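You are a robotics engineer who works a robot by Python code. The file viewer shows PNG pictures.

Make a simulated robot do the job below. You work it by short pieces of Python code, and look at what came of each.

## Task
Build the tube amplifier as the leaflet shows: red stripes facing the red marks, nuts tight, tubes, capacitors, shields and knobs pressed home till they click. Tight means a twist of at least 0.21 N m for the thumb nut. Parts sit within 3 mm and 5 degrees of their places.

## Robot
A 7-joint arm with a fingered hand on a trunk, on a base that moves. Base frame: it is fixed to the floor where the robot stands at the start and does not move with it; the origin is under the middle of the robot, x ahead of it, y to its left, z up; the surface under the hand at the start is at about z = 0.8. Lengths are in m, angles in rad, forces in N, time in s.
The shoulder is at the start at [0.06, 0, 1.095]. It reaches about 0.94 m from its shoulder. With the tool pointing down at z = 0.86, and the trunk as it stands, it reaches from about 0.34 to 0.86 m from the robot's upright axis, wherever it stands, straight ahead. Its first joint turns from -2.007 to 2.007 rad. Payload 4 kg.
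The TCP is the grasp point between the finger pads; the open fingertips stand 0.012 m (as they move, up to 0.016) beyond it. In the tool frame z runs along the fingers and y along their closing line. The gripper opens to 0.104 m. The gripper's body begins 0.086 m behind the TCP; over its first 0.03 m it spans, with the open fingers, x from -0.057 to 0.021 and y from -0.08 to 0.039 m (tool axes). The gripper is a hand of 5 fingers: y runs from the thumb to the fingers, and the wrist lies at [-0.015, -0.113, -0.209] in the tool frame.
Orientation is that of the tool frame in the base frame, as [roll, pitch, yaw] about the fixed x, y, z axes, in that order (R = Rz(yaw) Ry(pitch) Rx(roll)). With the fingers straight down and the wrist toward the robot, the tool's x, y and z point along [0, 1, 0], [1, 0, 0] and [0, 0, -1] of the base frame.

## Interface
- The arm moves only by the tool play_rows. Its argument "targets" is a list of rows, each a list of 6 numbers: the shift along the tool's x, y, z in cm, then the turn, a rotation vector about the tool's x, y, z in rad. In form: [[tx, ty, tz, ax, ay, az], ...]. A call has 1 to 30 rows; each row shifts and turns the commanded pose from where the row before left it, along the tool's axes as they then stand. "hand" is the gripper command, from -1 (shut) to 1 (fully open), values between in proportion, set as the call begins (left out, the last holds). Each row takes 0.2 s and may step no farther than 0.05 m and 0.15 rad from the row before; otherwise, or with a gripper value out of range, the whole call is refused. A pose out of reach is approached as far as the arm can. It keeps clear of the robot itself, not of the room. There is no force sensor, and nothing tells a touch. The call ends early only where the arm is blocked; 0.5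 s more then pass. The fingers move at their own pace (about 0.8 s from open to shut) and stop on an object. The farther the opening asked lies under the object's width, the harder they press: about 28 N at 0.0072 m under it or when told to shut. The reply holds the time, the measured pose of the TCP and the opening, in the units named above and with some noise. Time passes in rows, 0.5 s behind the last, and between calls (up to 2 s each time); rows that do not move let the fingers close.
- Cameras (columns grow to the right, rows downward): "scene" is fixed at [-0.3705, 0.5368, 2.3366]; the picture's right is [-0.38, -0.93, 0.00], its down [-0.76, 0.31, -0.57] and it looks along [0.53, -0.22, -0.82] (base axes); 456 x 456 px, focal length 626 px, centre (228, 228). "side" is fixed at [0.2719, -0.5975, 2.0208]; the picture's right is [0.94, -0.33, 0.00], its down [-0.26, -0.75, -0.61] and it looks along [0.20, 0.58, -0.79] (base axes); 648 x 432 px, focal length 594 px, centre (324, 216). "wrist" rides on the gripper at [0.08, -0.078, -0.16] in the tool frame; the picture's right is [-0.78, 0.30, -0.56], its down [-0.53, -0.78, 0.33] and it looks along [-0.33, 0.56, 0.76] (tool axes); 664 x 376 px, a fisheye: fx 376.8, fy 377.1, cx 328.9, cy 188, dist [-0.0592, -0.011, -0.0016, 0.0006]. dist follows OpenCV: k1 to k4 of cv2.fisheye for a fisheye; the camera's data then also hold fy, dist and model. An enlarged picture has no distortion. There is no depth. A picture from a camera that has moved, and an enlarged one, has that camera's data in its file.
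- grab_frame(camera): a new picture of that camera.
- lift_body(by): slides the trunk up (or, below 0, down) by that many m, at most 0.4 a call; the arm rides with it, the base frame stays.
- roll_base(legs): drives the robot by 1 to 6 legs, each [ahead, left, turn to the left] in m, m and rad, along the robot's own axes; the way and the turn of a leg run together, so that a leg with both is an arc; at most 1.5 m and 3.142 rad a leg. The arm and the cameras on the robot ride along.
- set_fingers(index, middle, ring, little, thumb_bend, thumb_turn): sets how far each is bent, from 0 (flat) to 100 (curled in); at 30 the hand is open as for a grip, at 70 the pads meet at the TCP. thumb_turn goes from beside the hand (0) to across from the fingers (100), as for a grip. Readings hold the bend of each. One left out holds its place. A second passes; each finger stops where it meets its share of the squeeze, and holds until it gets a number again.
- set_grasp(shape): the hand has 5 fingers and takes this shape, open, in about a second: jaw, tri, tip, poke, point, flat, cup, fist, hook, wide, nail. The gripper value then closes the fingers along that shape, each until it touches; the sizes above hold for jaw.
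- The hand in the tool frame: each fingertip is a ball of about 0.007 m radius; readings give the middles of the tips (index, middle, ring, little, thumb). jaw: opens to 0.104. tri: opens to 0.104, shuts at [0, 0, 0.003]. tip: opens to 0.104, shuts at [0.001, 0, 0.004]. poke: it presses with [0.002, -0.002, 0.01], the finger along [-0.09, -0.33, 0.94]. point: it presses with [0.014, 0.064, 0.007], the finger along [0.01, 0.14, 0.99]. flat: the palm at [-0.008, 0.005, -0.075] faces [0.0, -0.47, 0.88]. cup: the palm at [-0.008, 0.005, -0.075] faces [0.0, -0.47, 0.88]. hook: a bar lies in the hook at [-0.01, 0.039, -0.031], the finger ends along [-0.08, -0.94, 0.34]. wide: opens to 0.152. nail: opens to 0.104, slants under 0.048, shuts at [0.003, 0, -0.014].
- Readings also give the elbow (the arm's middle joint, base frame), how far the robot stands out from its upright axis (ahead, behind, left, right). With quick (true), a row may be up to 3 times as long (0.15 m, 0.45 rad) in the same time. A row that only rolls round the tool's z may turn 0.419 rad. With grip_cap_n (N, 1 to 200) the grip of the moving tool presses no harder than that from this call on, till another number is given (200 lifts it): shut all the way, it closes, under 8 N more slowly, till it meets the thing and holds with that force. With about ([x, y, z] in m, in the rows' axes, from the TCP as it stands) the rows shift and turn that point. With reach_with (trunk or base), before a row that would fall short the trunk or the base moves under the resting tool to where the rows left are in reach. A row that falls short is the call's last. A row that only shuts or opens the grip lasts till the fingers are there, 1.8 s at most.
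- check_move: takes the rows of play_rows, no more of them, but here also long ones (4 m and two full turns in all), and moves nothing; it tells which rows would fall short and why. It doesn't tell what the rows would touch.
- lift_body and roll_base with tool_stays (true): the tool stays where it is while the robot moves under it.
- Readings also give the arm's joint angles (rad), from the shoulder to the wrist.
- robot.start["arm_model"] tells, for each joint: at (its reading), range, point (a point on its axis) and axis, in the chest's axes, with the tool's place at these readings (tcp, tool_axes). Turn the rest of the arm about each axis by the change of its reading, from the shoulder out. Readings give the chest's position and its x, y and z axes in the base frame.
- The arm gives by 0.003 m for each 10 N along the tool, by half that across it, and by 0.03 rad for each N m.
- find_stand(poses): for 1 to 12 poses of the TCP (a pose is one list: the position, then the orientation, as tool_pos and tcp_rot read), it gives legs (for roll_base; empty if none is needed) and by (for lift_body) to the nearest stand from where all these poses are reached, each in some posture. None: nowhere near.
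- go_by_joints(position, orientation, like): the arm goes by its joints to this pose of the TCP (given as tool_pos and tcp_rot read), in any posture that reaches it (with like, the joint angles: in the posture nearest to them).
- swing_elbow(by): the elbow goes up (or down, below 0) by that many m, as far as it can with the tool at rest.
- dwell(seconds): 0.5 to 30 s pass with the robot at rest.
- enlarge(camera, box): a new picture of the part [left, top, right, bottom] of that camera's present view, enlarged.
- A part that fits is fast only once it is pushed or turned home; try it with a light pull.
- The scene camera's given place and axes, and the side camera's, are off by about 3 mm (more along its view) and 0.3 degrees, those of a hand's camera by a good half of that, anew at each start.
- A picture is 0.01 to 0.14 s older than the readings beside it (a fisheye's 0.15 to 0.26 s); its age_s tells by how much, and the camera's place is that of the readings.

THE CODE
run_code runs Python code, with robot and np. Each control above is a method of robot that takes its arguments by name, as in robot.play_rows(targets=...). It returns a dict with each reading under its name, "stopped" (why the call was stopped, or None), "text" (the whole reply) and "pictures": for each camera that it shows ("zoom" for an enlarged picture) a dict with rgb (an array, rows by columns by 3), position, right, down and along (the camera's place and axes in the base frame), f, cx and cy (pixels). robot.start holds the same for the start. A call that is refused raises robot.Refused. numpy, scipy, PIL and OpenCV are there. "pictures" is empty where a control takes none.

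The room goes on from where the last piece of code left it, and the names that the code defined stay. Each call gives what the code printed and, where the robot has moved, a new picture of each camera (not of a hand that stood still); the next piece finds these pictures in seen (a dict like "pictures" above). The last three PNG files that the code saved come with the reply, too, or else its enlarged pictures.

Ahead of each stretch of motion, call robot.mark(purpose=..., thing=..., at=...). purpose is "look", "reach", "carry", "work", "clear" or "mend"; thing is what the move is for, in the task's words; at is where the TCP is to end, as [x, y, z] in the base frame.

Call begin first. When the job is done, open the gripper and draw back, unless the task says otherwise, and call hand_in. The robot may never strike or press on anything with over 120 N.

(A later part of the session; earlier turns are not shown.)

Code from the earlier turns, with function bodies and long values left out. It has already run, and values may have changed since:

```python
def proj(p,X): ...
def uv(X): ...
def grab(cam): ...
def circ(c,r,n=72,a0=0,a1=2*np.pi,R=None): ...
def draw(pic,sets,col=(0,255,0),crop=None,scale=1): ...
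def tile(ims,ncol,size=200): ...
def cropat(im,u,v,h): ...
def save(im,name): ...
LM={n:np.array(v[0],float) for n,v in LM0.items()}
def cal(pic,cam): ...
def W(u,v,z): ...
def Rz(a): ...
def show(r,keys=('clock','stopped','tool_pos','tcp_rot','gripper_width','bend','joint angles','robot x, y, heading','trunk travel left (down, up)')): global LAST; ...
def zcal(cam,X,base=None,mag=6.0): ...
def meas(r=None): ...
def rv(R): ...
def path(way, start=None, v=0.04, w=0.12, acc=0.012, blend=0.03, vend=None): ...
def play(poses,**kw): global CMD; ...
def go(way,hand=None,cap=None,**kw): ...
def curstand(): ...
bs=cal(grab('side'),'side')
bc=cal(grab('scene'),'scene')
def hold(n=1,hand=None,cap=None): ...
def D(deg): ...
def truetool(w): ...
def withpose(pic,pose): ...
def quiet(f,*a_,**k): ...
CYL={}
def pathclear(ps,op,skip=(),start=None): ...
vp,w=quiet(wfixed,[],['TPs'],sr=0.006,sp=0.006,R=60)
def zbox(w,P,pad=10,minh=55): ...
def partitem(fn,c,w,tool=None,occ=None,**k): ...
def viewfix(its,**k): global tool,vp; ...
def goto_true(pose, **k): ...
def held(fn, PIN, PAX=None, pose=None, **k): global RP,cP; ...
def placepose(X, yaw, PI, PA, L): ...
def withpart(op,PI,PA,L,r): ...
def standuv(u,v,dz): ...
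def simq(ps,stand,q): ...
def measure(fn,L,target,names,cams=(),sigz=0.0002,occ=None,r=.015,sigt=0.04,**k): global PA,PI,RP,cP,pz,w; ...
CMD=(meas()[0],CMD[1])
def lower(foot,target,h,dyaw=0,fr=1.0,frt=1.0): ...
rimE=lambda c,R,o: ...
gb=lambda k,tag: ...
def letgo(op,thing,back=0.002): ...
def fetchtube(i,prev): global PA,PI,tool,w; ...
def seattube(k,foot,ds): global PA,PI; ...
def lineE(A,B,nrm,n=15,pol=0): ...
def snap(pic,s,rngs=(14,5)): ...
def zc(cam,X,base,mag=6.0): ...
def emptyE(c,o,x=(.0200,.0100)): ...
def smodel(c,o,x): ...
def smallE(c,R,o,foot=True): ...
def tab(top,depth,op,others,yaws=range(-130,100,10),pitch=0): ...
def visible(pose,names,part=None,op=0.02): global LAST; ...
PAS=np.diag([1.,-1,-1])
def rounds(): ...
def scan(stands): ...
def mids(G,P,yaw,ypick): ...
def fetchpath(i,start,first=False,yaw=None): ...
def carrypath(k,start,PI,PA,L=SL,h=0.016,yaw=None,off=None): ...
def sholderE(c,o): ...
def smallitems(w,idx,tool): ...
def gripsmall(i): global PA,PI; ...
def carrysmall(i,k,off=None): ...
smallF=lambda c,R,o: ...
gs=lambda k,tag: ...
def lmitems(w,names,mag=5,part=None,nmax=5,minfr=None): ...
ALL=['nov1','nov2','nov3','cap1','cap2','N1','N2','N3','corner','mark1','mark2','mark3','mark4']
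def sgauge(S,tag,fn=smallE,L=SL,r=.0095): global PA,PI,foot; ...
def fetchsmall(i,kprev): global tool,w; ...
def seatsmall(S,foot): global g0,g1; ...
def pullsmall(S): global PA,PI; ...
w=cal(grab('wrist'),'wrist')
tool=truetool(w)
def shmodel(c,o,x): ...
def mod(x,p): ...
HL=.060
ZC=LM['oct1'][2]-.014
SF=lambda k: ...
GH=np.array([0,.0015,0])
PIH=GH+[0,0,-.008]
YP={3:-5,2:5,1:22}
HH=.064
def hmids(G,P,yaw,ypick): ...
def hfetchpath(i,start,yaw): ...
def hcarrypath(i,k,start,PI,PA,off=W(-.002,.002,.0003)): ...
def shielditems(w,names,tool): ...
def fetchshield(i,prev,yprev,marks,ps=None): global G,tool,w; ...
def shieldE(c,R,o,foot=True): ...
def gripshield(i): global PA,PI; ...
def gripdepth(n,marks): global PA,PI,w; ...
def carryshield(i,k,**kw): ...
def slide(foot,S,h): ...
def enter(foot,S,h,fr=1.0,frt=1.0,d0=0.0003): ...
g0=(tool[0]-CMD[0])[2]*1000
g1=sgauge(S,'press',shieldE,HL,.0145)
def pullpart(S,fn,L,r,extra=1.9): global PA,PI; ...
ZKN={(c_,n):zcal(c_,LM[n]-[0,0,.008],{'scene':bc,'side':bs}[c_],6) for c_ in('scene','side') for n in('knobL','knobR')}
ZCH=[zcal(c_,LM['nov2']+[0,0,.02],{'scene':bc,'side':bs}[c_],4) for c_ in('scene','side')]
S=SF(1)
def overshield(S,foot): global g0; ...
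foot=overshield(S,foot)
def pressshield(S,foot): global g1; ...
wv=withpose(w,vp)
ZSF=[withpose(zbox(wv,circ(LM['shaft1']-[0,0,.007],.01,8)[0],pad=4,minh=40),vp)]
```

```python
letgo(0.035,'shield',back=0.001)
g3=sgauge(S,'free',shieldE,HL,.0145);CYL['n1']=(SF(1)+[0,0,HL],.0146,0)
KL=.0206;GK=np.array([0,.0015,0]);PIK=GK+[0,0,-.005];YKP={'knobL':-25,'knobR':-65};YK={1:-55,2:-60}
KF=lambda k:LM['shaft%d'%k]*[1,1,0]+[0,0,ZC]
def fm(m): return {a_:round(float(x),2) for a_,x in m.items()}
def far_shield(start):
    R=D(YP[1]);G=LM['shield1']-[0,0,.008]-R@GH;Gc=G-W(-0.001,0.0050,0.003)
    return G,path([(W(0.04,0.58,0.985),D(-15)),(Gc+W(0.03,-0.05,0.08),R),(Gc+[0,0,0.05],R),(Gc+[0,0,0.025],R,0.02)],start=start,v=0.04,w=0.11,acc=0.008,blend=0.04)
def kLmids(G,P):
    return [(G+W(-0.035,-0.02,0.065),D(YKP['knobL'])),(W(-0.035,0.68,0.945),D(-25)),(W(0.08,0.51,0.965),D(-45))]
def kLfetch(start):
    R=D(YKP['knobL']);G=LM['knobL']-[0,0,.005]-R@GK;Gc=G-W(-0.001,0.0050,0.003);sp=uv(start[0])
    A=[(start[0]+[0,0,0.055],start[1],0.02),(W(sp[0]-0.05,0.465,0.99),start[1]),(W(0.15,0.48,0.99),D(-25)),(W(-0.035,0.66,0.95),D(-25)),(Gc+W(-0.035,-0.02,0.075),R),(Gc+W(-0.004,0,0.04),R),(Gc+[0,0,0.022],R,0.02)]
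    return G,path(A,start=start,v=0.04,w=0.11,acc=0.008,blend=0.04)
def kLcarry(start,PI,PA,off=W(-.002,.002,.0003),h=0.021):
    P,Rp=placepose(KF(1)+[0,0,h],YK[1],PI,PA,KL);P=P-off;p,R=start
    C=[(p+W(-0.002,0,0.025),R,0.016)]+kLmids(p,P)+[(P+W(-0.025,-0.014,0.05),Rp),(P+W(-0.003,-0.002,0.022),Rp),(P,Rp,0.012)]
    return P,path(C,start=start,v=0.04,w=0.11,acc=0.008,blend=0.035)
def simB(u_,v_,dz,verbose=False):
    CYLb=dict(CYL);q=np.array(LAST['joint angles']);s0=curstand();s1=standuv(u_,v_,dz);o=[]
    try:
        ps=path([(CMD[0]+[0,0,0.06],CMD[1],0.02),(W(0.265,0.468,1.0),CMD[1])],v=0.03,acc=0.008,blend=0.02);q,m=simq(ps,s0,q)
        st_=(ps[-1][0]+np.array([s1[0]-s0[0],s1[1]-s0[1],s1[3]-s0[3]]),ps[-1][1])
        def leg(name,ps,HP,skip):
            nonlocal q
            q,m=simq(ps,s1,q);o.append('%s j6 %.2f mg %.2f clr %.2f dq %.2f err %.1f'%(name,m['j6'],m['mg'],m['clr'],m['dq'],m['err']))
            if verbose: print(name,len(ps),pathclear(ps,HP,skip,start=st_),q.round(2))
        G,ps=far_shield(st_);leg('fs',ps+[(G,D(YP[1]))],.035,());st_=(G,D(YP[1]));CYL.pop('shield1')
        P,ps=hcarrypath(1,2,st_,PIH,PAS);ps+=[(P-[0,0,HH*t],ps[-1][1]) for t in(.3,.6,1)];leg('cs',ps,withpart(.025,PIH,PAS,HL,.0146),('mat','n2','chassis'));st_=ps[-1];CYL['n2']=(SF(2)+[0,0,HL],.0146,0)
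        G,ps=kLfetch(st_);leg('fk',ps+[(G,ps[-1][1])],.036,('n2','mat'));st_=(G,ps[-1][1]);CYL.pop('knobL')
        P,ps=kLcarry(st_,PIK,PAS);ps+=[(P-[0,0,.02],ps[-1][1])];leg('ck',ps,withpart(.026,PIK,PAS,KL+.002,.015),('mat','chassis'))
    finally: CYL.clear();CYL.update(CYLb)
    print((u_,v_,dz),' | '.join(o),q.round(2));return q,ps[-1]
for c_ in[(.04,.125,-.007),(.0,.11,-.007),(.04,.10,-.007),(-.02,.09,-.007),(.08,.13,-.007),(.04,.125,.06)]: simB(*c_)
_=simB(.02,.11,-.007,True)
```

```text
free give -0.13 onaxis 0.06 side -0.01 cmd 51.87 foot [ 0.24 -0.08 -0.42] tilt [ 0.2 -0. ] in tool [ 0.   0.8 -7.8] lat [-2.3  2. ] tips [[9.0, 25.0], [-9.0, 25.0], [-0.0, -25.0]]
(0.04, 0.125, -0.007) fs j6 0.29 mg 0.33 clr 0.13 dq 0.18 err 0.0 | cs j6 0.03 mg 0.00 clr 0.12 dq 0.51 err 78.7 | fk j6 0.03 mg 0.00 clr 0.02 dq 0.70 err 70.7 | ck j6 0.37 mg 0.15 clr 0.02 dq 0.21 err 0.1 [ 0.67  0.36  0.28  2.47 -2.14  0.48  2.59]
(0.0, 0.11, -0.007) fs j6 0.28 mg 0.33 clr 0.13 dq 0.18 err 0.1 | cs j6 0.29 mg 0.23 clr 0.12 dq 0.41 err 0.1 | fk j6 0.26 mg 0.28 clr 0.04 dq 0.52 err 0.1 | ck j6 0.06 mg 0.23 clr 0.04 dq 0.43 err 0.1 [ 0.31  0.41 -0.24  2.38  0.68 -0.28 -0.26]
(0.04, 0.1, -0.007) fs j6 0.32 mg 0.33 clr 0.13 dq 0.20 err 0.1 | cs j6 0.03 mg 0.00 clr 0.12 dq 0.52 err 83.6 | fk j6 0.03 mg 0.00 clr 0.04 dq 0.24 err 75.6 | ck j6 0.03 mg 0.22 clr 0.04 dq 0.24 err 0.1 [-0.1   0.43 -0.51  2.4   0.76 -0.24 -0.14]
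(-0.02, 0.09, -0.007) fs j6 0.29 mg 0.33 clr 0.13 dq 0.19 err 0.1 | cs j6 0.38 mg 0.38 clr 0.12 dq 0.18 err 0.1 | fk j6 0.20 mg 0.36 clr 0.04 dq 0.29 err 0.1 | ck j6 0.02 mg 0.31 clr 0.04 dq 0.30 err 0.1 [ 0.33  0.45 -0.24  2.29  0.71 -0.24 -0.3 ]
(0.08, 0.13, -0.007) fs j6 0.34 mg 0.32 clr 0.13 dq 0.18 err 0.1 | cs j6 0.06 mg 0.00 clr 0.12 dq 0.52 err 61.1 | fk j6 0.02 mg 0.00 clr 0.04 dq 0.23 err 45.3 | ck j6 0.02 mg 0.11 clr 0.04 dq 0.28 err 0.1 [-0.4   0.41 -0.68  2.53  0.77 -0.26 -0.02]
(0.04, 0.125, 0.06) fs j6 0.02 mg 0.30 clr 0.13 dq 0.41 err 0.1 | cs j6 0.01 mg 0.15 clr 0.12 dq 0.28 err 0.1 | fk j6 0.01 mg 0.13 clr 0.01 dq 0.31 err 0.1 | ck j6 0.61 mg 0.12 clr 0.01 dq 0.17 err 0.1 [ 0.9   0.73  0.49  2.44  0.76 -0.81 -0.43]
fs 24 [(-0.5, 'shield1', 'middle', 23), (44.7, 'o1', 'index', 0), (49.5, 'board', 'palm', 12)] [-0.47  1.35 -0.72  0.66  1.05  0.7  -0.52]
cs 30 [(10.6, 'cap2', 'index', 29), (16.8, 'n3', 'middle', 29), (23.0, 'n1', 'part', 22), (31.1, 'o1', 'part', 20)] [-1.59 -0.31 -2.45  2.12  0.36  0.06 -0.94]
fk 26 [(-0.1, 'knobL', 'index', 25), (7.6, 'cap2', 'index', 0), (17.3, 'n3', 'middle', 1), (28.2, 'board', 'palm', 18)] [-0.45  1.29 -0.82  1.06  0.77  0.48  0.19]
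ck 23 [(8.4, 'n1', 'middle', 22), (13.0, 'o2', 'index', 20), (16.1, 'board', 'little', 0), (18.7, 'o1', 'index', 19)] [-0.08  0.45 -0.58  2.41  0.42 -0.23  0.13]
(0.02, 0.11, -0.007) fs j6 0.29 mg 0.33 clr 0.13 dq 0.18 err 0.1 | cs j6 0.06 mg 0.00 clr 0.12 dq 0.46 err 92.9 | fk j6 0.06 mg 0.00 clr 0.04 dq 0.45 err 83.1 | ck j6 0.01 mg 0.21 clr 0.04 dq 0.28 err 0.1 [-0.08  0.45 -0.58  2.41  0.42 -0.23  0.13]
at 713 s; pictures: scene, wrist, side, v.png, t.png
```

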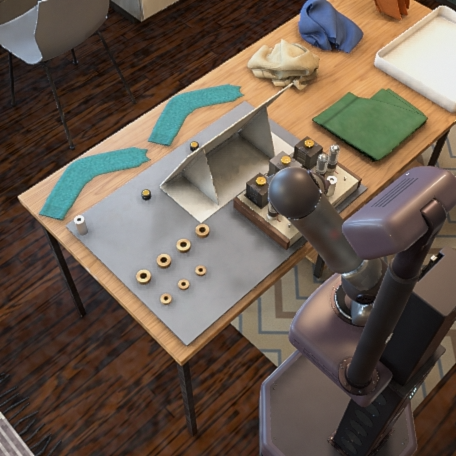

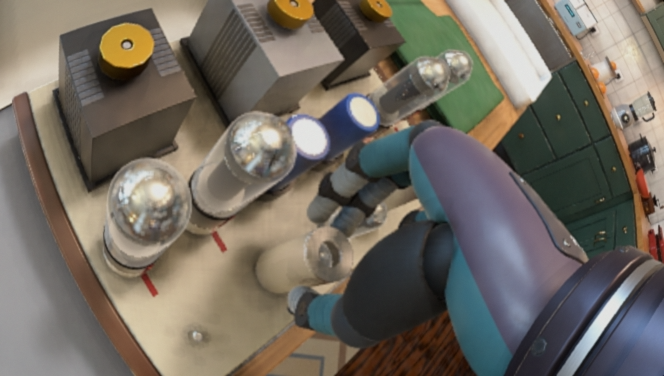

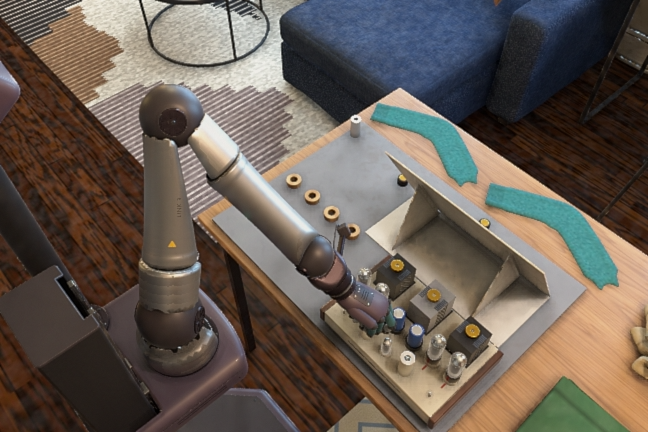

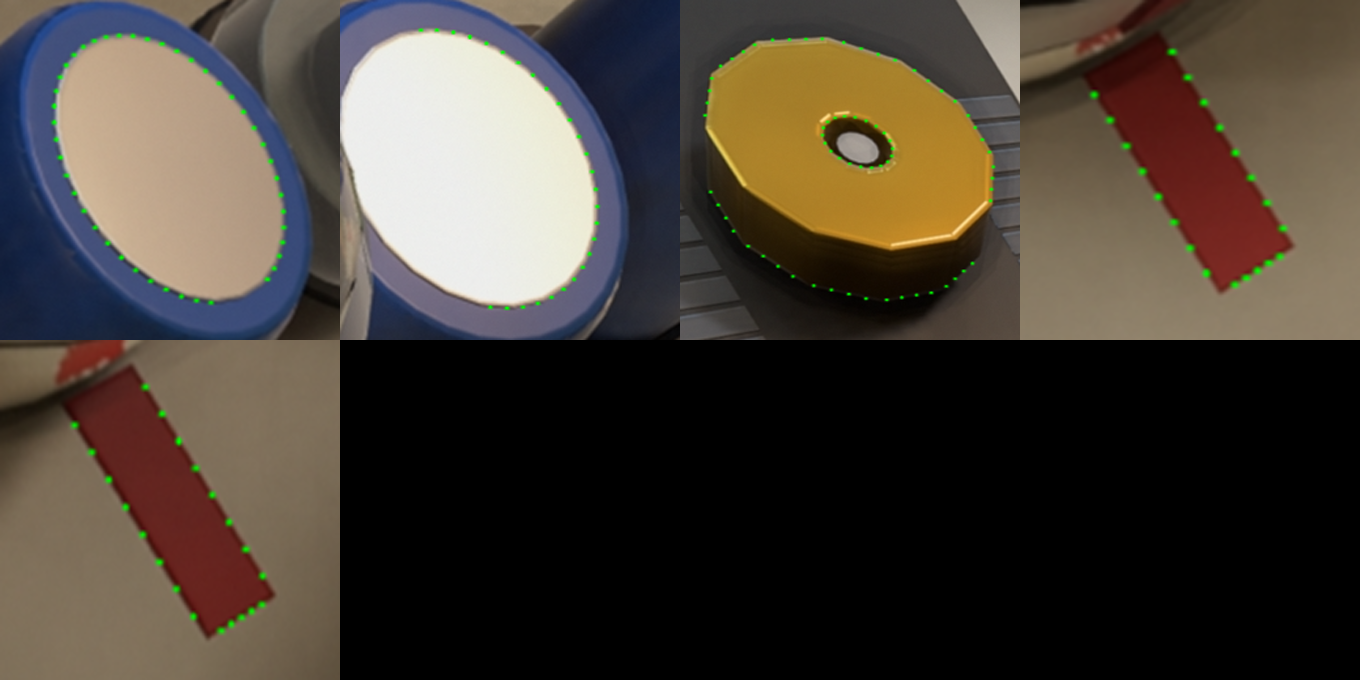

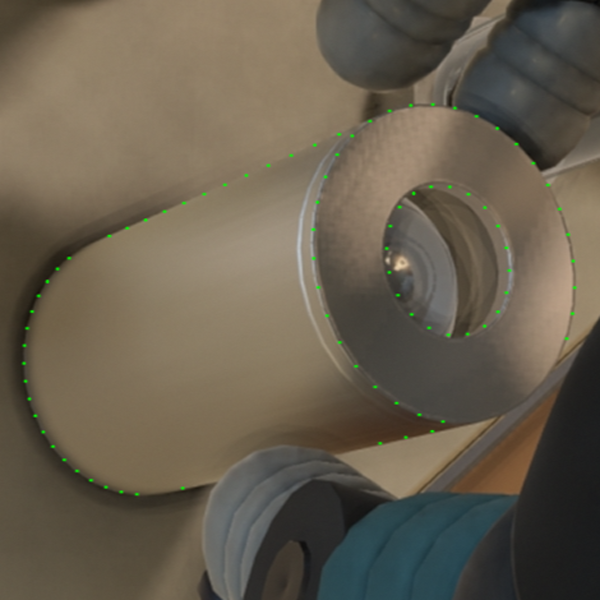

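```python
for c_ in[(-.05,.10,-.007),(-.07,.09,-.007),(-.04,.08,-.007),(-.08,.07,-.007),(-.05,.10,-.05)]: simB(*c_)
_=simB(-.05,.09,-.007,True)
p=cal(grab('scene'),'scene');s0=curstand()
outl=lambda u_,v_:circ(W(u_,v_,0.02),.29,40)[0]
save(draw(p,[outl(.1235,.093),outl(-.05,.09),np.linspace(W(-.23,.45,0),W(-.23,.45,.75),20)],scale=2),'z.png')
```

```text
(-0.05, 0.1, -0.007) fs j6 0.28 mg 0.33 clr 0.13 dq 0.19 err 0.1 | cs j6 0.46 mg 0.43 clr 0.12 dq 0.16 err 0.1 | fk j6 0.21 mg 0.38 clr 0.04 dq 0.21 err 0.1 | ck j6 0.04 mg 0.32 clr 0.04 dq 0.36 err 0.1 [ 0.61  0.45 -0.05  2.27  0.7  -0.25 -0.43]
(-0.07, 0.09, -0.007) fs j6 0.29 mg 0.33 clr 0.13 dq 0.19 err 0.1 | cs j6 0.53 mg 0.50 clr 0.12 dq 0.17 err 0.1 | fk j6 0.24 mg 0.43 clr 0.04 dq 0.17 err 0.1 | ck j6 0.03 mg 0.37 clr 0.04 dq 0.36 err 0.1 [ 0.74  0.48  0.06  2.2   0.82 -0.25 -0.6 ]
(-0.04, 0.08, -0.007) fs j6 0.30 mg 0.33 clr 0.13 dq 0.19 err 0.1 | cs j6 0.45 mg 0.45 clr 0.12 dq 0.18 err 0.1 | fk j6 0.24 mg 0.41 clr 0.04 dq 0.19 err 0.1 | ck j6 0.00 mg 0.36 clr 0.04 dq 0.29 err 0.1 [ 0.48  0.47 -0.13  2.23  0.81 -0.24 -0.46]
(-0.08, 0.07, -0.007) fs j6 0.31 mg 0.33 clr 0.13 dq 0.20 err 0.1 | cs j6 0.56 mg 0.39 clr 0.12 dq 0.18 err 0.1 | fk j6 0.28 mg 0.50 clr 0.04 dq 0.18 err 0.1 | ck j6 0.04 mg 0.44 clr 0.04 dq 0.28 err 0.1 [ 0.71  0.52  0.04  2.13  0.96 -0.23 -0.73]
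(-0.05, 0.1, -0.05) fs j6 0.42 mg 0.33 clr 0.13 dq 0.17 err 0.1 | cs j6 0.48 mg 0.25 clr 0.12 dq 0.26 err 0.1 | fk j6 0.43 mg 0.43 clr 0.04 dq 0.48 err 0.1 | ck j6 0.07 mg 0.36 clr 0.04 dq 0.53 err 0.1 [ 0.38  0.33 -0.31  2.26  1.14 -0.1  -0.84]
fs 24 [(-0.5, 'shield1', 'middle', 23), (49.5, 'board', 'palm', 12), (95.3, 'o1', 'middle', 2)] [-0.33  1.35 -0.66  0.61  1.04  0.74 -0.63]
cs 30 [(10.6, 'cap2', 'index', 29), (16.8, 'n3', 'middle', 29), (23.0, 'n1', 'part', 22), (31.1, 'o1', 'part', 20)] [ 0.43  0.71 -0.77  1.86  1.57  0.75 -1.77]
fk 26 [(-0.1, 'knobL', 'index', 25), (7.6, 'cap2', 'index', 0), (17.3, 'n3', 'middle', 1), (28.2, 'board', 'palm', 18)] [-0.34  1.38 -0.96  0.95  1.04  0.57 -0.02]
ck 23 [(8.4, 'n1', 'middle', 22), (13.0, 'o2', 'index', 20), (16.1, 'board', 'little', 0), (18.7, 'o1', 'index', 19)] [ 0.58  0.46 -0.06  2.24  0.77 -0.25 -0.48]
(-0.05, 0.09, -0.007) fs j6 0.29 mg 0.33 clr 0.13 dq 0.18 err 0.1 | cs j6 0.47 mg 0.46 clr 0.12 dq 0.17 err 0.1 | fk j6 0.22 mg 0.40 clr 0.04 dq 0.19 err 0.1 | ck j6 0.03 mg 0.34 clr 0.04 dq 0.34 err 0.1 [ 0.58  0.46 -0.06  2.24  0.77 -0.25 -0.48]
at 713 s; pictures: z.png
```

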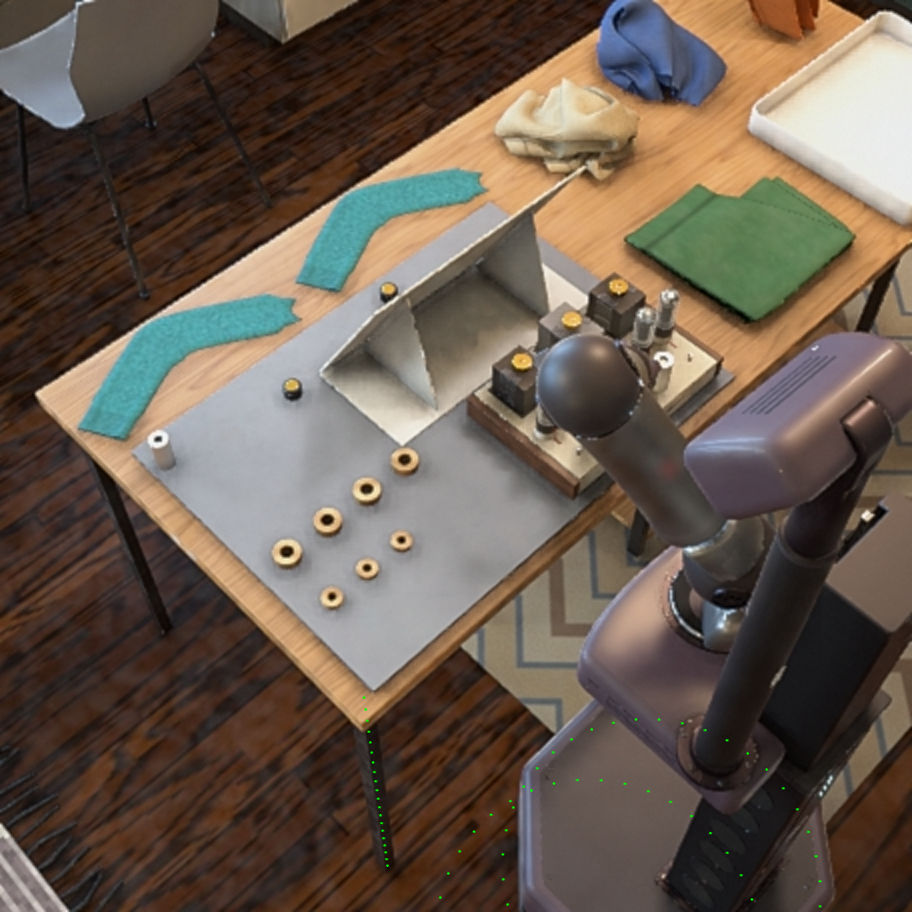

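```python
Gs=LM['shield1']-[0,0,.008]
ps=path([(CMD[0]+[0,0,0.06],CMD[1],0.02),(W(0.268,0.472,1.0),CMD[1])],v=0.03,acc=0.008,blend=0.02);print(pathclear(ps,.035,('n1',)))
robot.mark(purpose='reach',thing='shield',at=[float(x) for x in Gs]);quiet(play,ps)
s0=curstand();d_=W(-.05,.095,0)[:2]-np.array(s0[:2]);leg=Rz(-s0[2])[:2,:2]@d_;print(leg)
r=robot.roll_base(legs=[[float(leg[0]),float(leg[1]),0.0]]);show(r,('clock','stopped','robot x, y, heading','trunk travel left (down, up)','joint angles'))
s1=curstand();print(uv(np.array([s1[0],s1[1],0])),uv(meas()[0]),rv(meas()[1]@CMD[1].T))
CMD=(CMD[0]+np.array([s1[0]-s0[0],s1[1]-s0[1],0]),Rz(s1[2]-s0[2])@CMD[1]);print((meas()[0]-CMD[0])*1000)
```

```text
[(7.4, 'n2', 'middle', 0), (25.1, 'cap1', 'index', 2), (35.8, 'o2', 'index', 3)]
[0.002  0.1735]
clock: 717.4 | stopped: None | robot x, y, heading: [0.0675, 0.0845, 0.378] | trunk travel left (down, up): [-0.667, 0.323] | joint angles: [-1.173, 0.812, -1.784, 2.304, 0.883, 0.569, -0.052]
[-0.053   0.0943  0.    ] [0.0972 0.4763 0.9967] [ 0.0032 -0.0012 -0.0029]
[ 5.0554 -4.1734 -3.3   ]
at 717 s; pictures: scene, wrist, side
```

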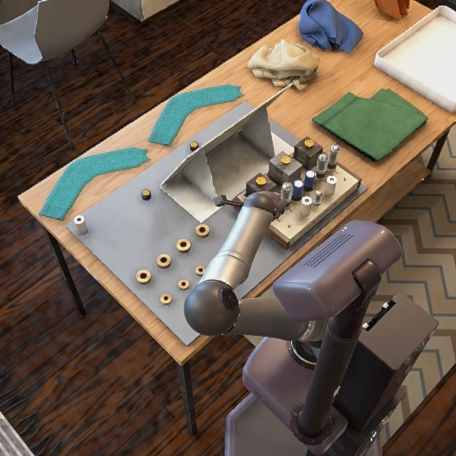

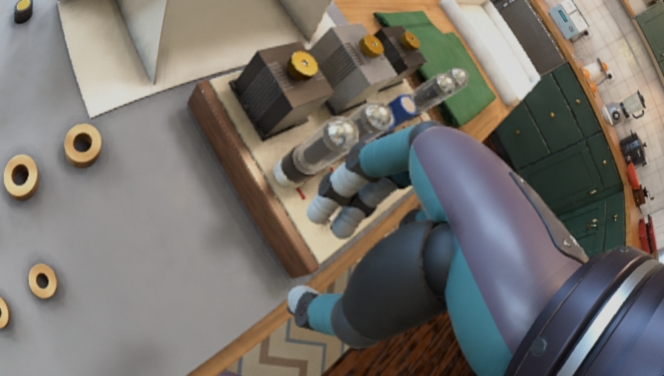

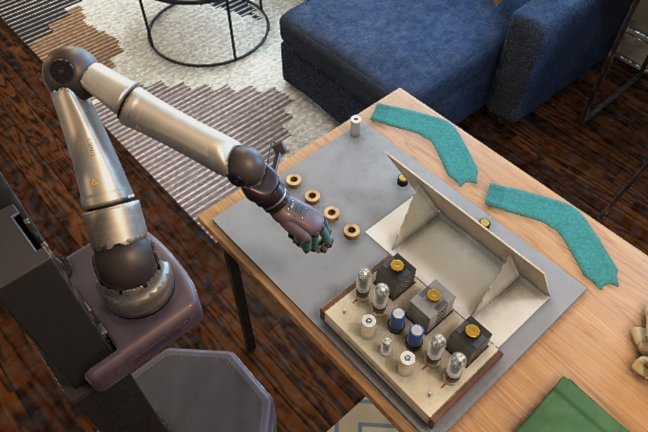

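```python
CMD=(meas()[0],Rz(-(s1[2]-s0[2]))@CMD[1])
w=cal(grab('wrist'),'wrist');tool=truetool(w);viewfix(lmitems(w,['bh3','bh4','N1','N2']))
ZKN[('wrist','knobL')]=withpose(zbox(withpose(w,vp),circ(LM['knobL']-[0,0,.01],.02,8)[0],pad=4,minh=40),vp)
ZKN.update({(c_,n):zcal(c_,LM[n]-[0,0,.008],{'scene':bc,'side':bs}[c_],6) for c_ in('scene',) for n in('knobL',)})
dtc=tool[0]-CMD[0]
R=D(YP[1]);G=LM['shield1']-[0,0,.008]-R@GH;Gc=G-dtc-W(0,0.002,0.002)
ps=path([(W(0.02,0.60,0.985),D(-20)),(Gc+W(0.03,-0.05,0.08),R),(Gc+[0,0,0.05],R),(Gc+[0,0,0.029],R,0.02)],v=0.04,w=0.11,acc=0.008,blend=0.04)
assert np.linalg.norm(dtc)<0.008
fetchshield(1,'n1',None,[],ps)
```

```text
view fix mm [ 1.1 -3.2 -1.3] mrad [ 5.1 -5.2 -4.5] res 0.29
  tool vs cmd uvz [ 1.1 -0.6 -1.2] mrad [ 7.1 -7.  -4.1]  reading vs cmd [0. 0. 0.]
[(10.6, 'shield1', 'middle', 20), (52.4, 'board', 'palm', 10), (87.3, 'o1', 'middle', 0)] {'err': 0.06, 'clr': 0.14, 'j6': 0.34, 'dq': 0.19, 'mg': 0.35} [-0.36  1.29 -0.68  0.66  1.05  0.77 -0.64]
clock: 723.1 | stopped: None | gripper_width: 0.0355 | bend: [57.0, 56.0, 95.0, 96.0, 57.0, 100.0] | joint angles: [-0.367, 1.276, -0.696, 0.688, 1.082, 0.766, -0.654]
  uvz [-0.2067  0.9094  0.8954] err mm [1.  0.8 5.3] mrad [ 9.   2.2 -5. ] rows 24
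  view fix mm [ 1.9 -0.7 -0.5] mrad [-0.2  0.1 -0.1] res 0.28
  tool vs cmd uvz [0.8 2.9 3.1] mrad [ 8.9  0.5 -2.9]  reading vs cmd [-0.4  1.3  5.3]
[-0.386   1.4624 31.2601]
at 723 s; pictures: scene, wrist, side, v.png
```

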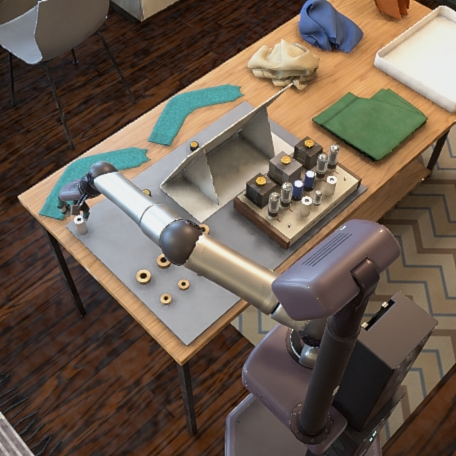

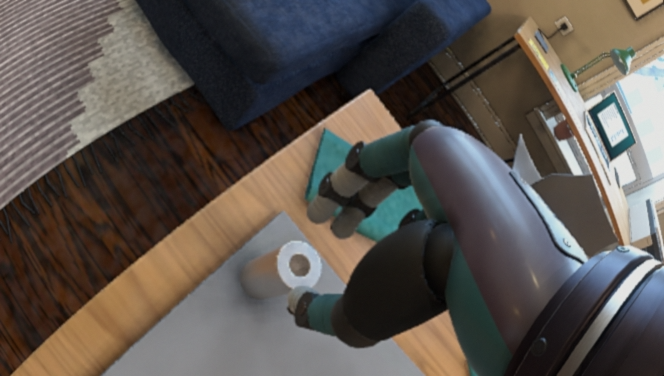

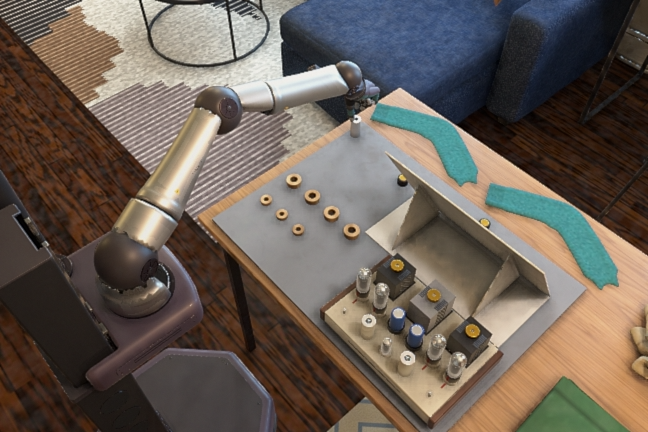

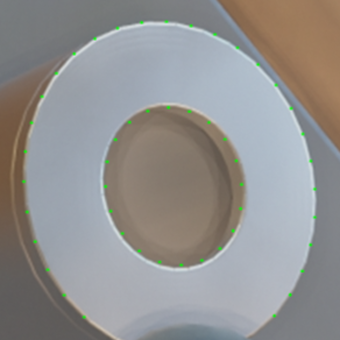

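```python
viewfix(shielditems(w,['shield1'],tool)+[partitem(shieldE,LM['shield1'],w,tool)]);print((uv(tool[0])-uv(G))*1000)
R=D(YP[1]);assert np.linalg.norm(tool[0]-G-[0,0,.031])<0.004
T=goto_true((G,R));quiet(go,[(T[0]+[0,0,0.021],T[1]),T],v=0.012,acc=0.006,blend=0.005)
r=hold(3,hand=-0.72);print(r['fingertips'])
PI,PA=held(shieldE,PIH,sig=(0.002,0.002,0.002,0.04))
```

```text
view fix mm [ 2.6 -0.7  0.3] mrad [ 0.1  4.6 -0.2] res 0.27
  tool vs cmd uvz [0.8 2.8 3.3] mrad [ 9.2  5.  -2.9]  reading vs cmd [-0.4  1.3  5.3]
[-0.3887  1.4291 31.5023]
clock: 726.2 | stopped: None | gripper_width: 0.02 | bend: [64.0, 62.0, 100.0, 100.0, 61.0, 100.0] | joint angles: [-0.37, 1.311, -0.672, 0.705, 1.084, 0.714, -0.679]
  uvz [-0.2066  0.9067  0.8627] err mm [-0.3  0.6  4.1] mrad [ 3.1  2.7 -5. ] rows 3
[[0.0088, 0.0148, 0.0024], [-0.0092, 0.018, 0.0032], [-0.0254, -0.0058, -0.0646], [-0.0363, -0.0082, -0.0692], [-0.0006, -0.0193, 0.003]]
  in tool [-0.78  0.25 -7.83] axis in tool deg [-0.06 -0.79] res 0.2
at 726 s; pictures: scene, wrist, side, v.png, t.png
```

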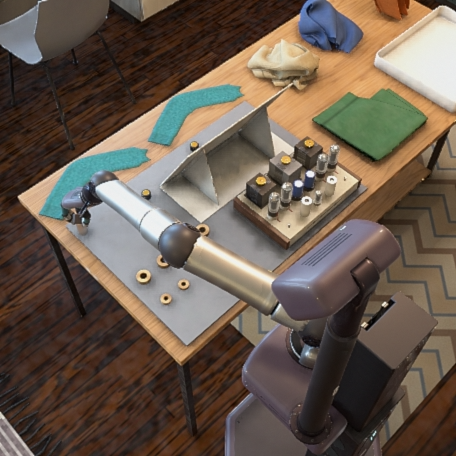

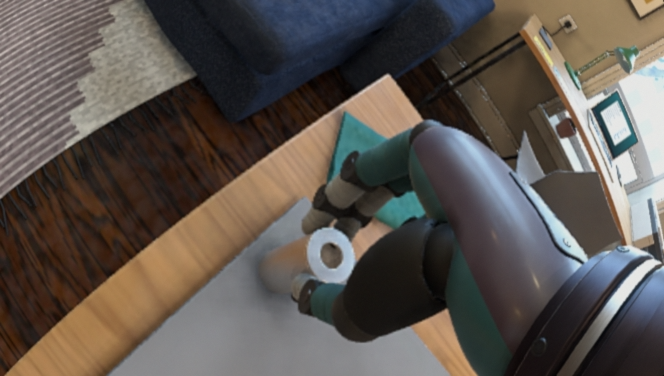

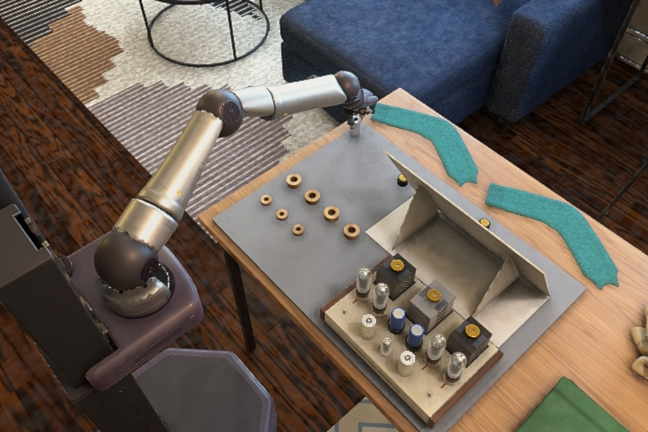

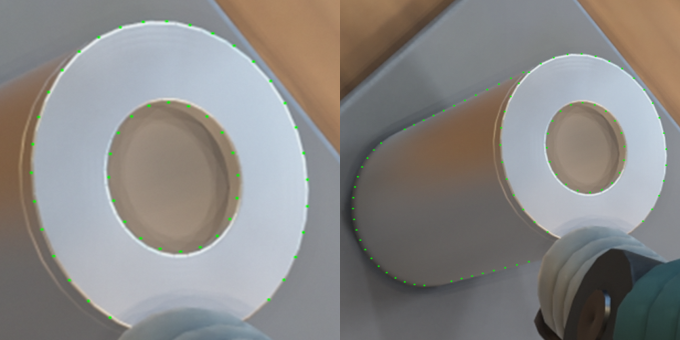

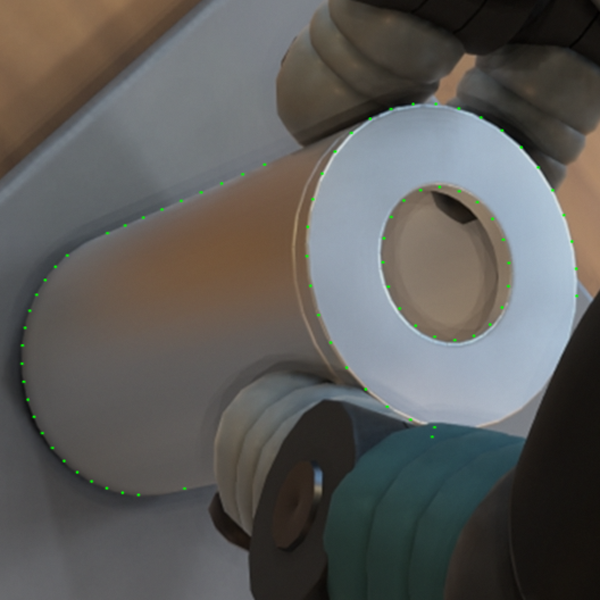

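```python
r=carryshield(1,2,off=W(.0005,.001,-.001));S=SF(2)
foot=measure(shieldE,HL,S,ALL,r=.0145,sigz=0.0001)
```

```text
[(18.9, 'n1', 'part', 22), (30.9, 'o1', 'part', 20), (44.6, 'board', 'palm', 12), (178.9, 'knobL', 'little', 0)] {'err': 0.09, 'clr': 0.12, 'j6': 0.49, 'dq': 0.16, 'mg': 0.45} [ 0.32  0.61 -0.92  1.82  1.35  0.82 -1.54]
clock: 732.9 | stopped: None | gripper_width: 0.0195 | bend: [64.0, 62.0, 100.0, 100.0, 61.0, 100.0] | joint angles: [0.321, 0.59, -0.929, 1.834, 1.339, 0.82, -1.539]
  uvz [0.3381 0.4749 0.9792] err mm [-1.1  0.3  2.9] mrad [ 6.9 -1.5 -0.7] rows 30
  view fix mm [-2.  -0.3 -0.8] mrad [ 1.6 -2.  -2.5] res 0.22
  tool vs cmd uvz [-1.2 -2.   1.6] mrad [ 6.4 -4.6 -3.3]  reading vs cmd [-0.7 -0.9  2.9]
  foot rel target [-2.79 -2.89 66.6 ] top [ -1.09  -3.54 126.57] axis uv deg [ 1.62 -0.61] in tool [-1.54  0.1  -7.84] [-1.4  -0.41] res 0.32
at 733 s; pictures: scene, wrist, side, v.png, t.png
```

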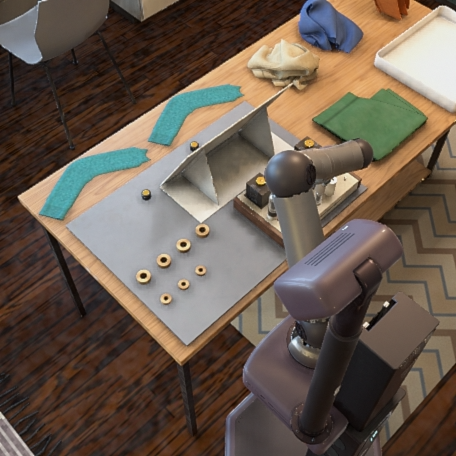

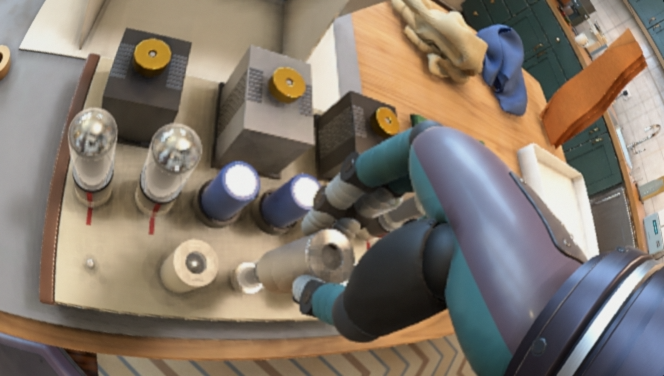

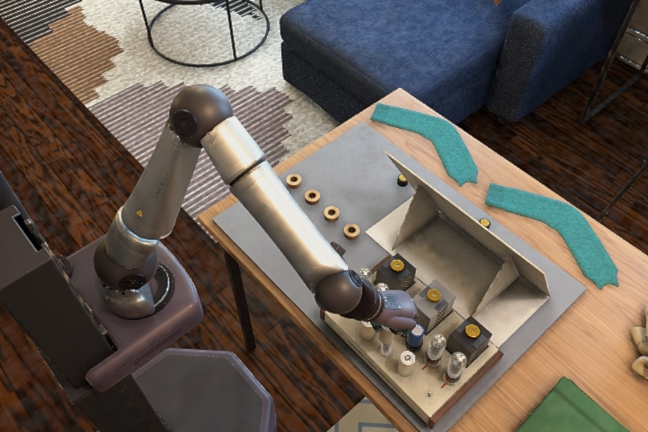

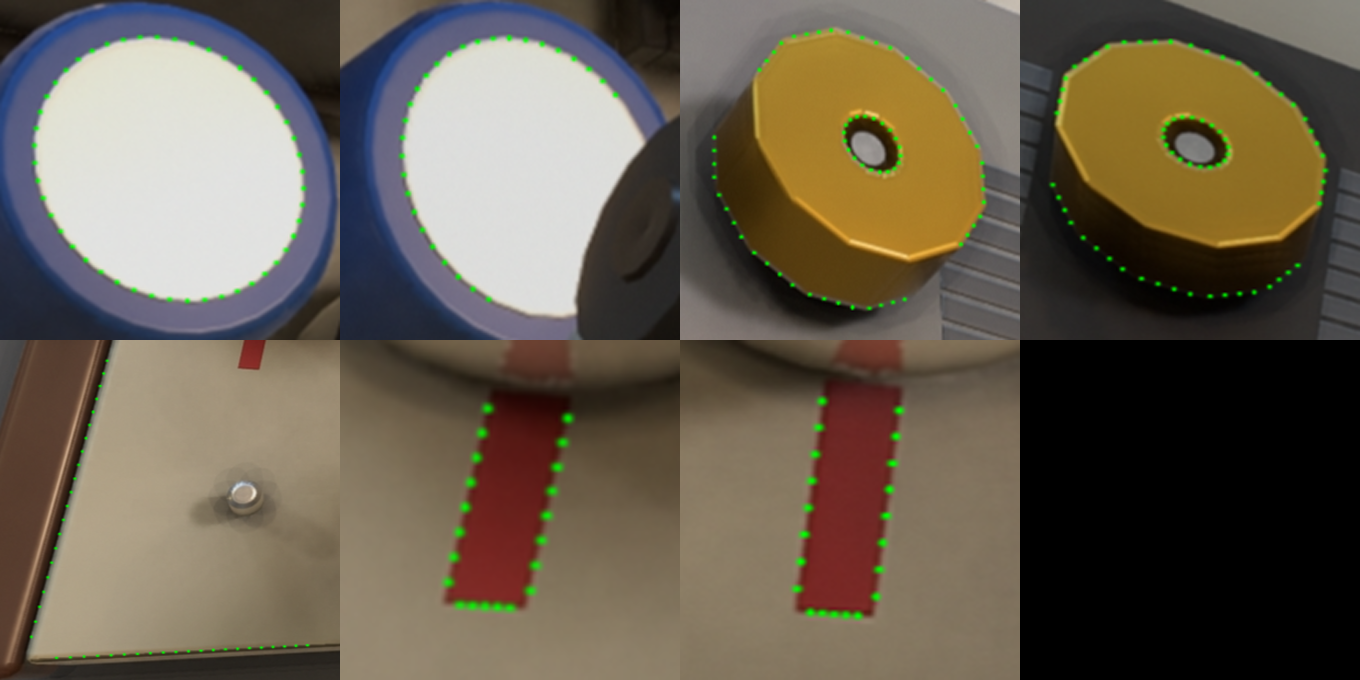

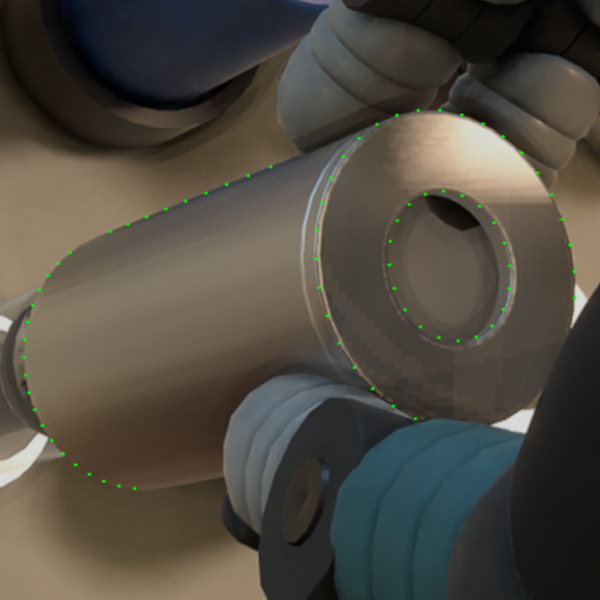

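```python
wv=withpose(w,vp);ZSF.append(withpose(zbox(wv,circ(LM['shaft1']-[0,0,.007],.01,8)[0],pad=4,minh=40),vp))
foot=overshield(S,foot-W(0,.0004,0))
```

```text
view fix mm [-1.4  1.  -0.7] mrad [-1.1 -2.4 -2. ] res 0.21
  tool vs cmd uvz [-2.2 -1.8  1.2] mrad [ 3.4 -1.6 -4.4]  reading vs cmd [-1.8 -1.5  0.3]
  foot rel target [-0.72 -0.42 14.16] top [-0.84 -0.14 74.16] axis uv deg [-0.12  0.27] in tool [-1.49  0.04 -7.84] [-1.36 -0.38] res 0.26
  view fix mm [-0.6 -0.3 -0.4] mrad [-1.7 -3.8 -3.7] res 0.22
  tool vs cmd uvz [-2.3 -2.   1.6] mrad [-0.6  1.4 -4.6]  reading vs cmd [-2.1 -1.5  1.6]
  foot rel target [ 0.48 -0.38  5.35] top [-0.49 -0.48 65.35] axis uv deg [-0.93 -0.1 ] in tool [-1.2  -0.35 -7.85] [-0.81 -1.02] res 0.27
at 737 s; pictures: scene, wrist, side, v.png, t.png
```

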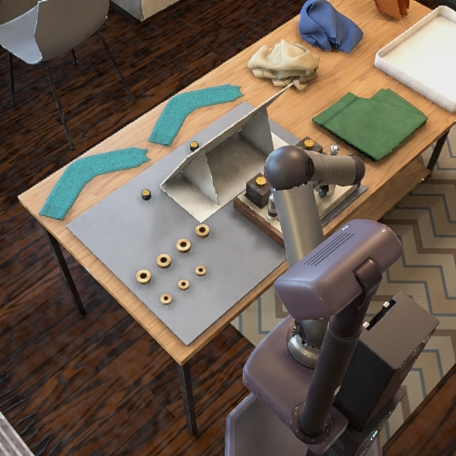

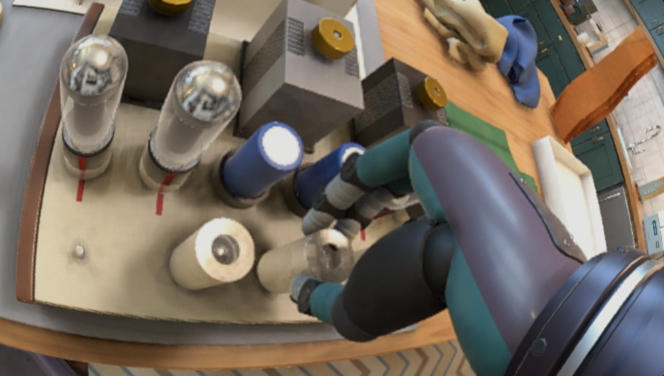

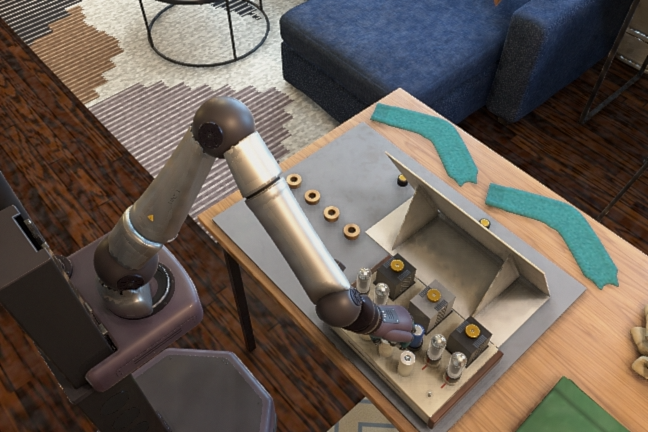

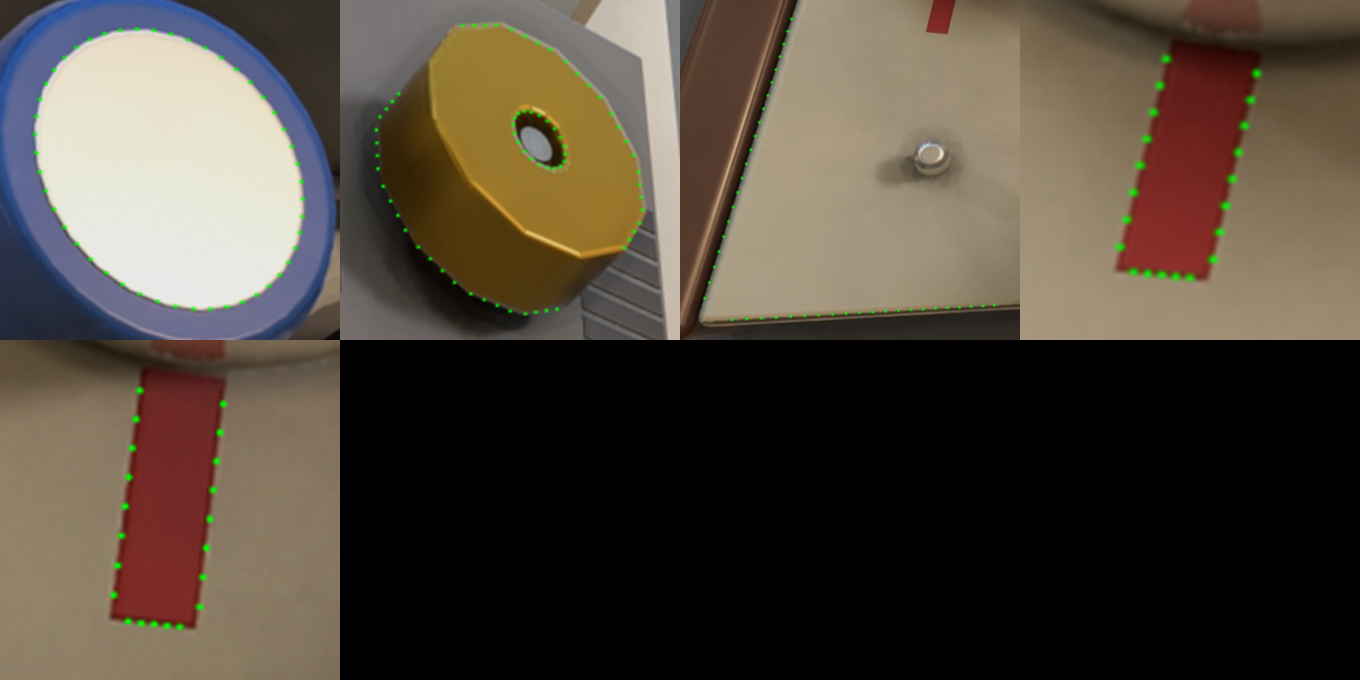

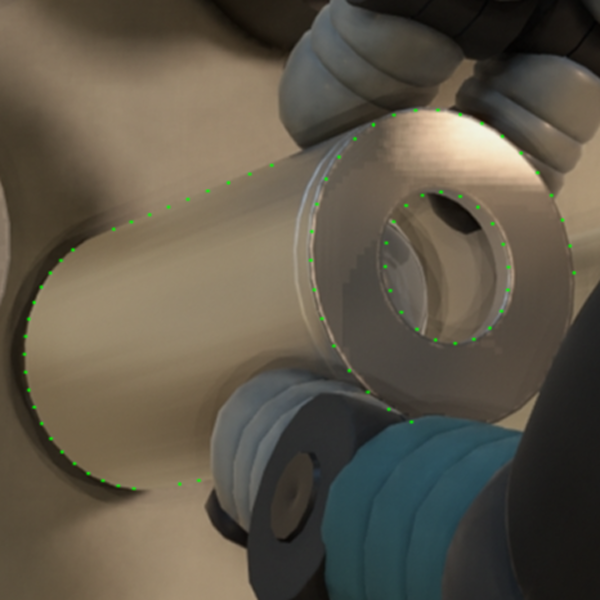

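```python
g2=pressshield(S,foot)
wv=withpose(w,vp);ZSF.append(withpose(zbox(wv,circ(LM['shaft1']-[0,0,.007],.01,8)[0],pad=4,minh=40),vp))
```

```text
press give 5.20 onaxis 0.26 side -0.16 cmd 46.06 foot [-0.26 -0.24  0.84] tilt [-0.5 -0.2] in tool [-0.5 -0.8 -9.6] lat [-2.  -2.2] tips [[9.0, 15.0], [-9.0, 16.0], [1.0, -19.0]]
force 12.125643904817482
pull give 0.46 onaxis -0.20 side -0.18 cmd 51.80 foot [ 0.27 -0.11 -0.62] tilt [ 0.5 -0.1] in tool [-2.1  0.3 -7.1] lat [-2.2 -2.2] tips [[9.0, 15.0], [-9.0, 18.0], [0.0, -18.0]]
pull N 3.6714650421054706
at 739 s; pictures: scene, wrist, side, v.png, t.png
```

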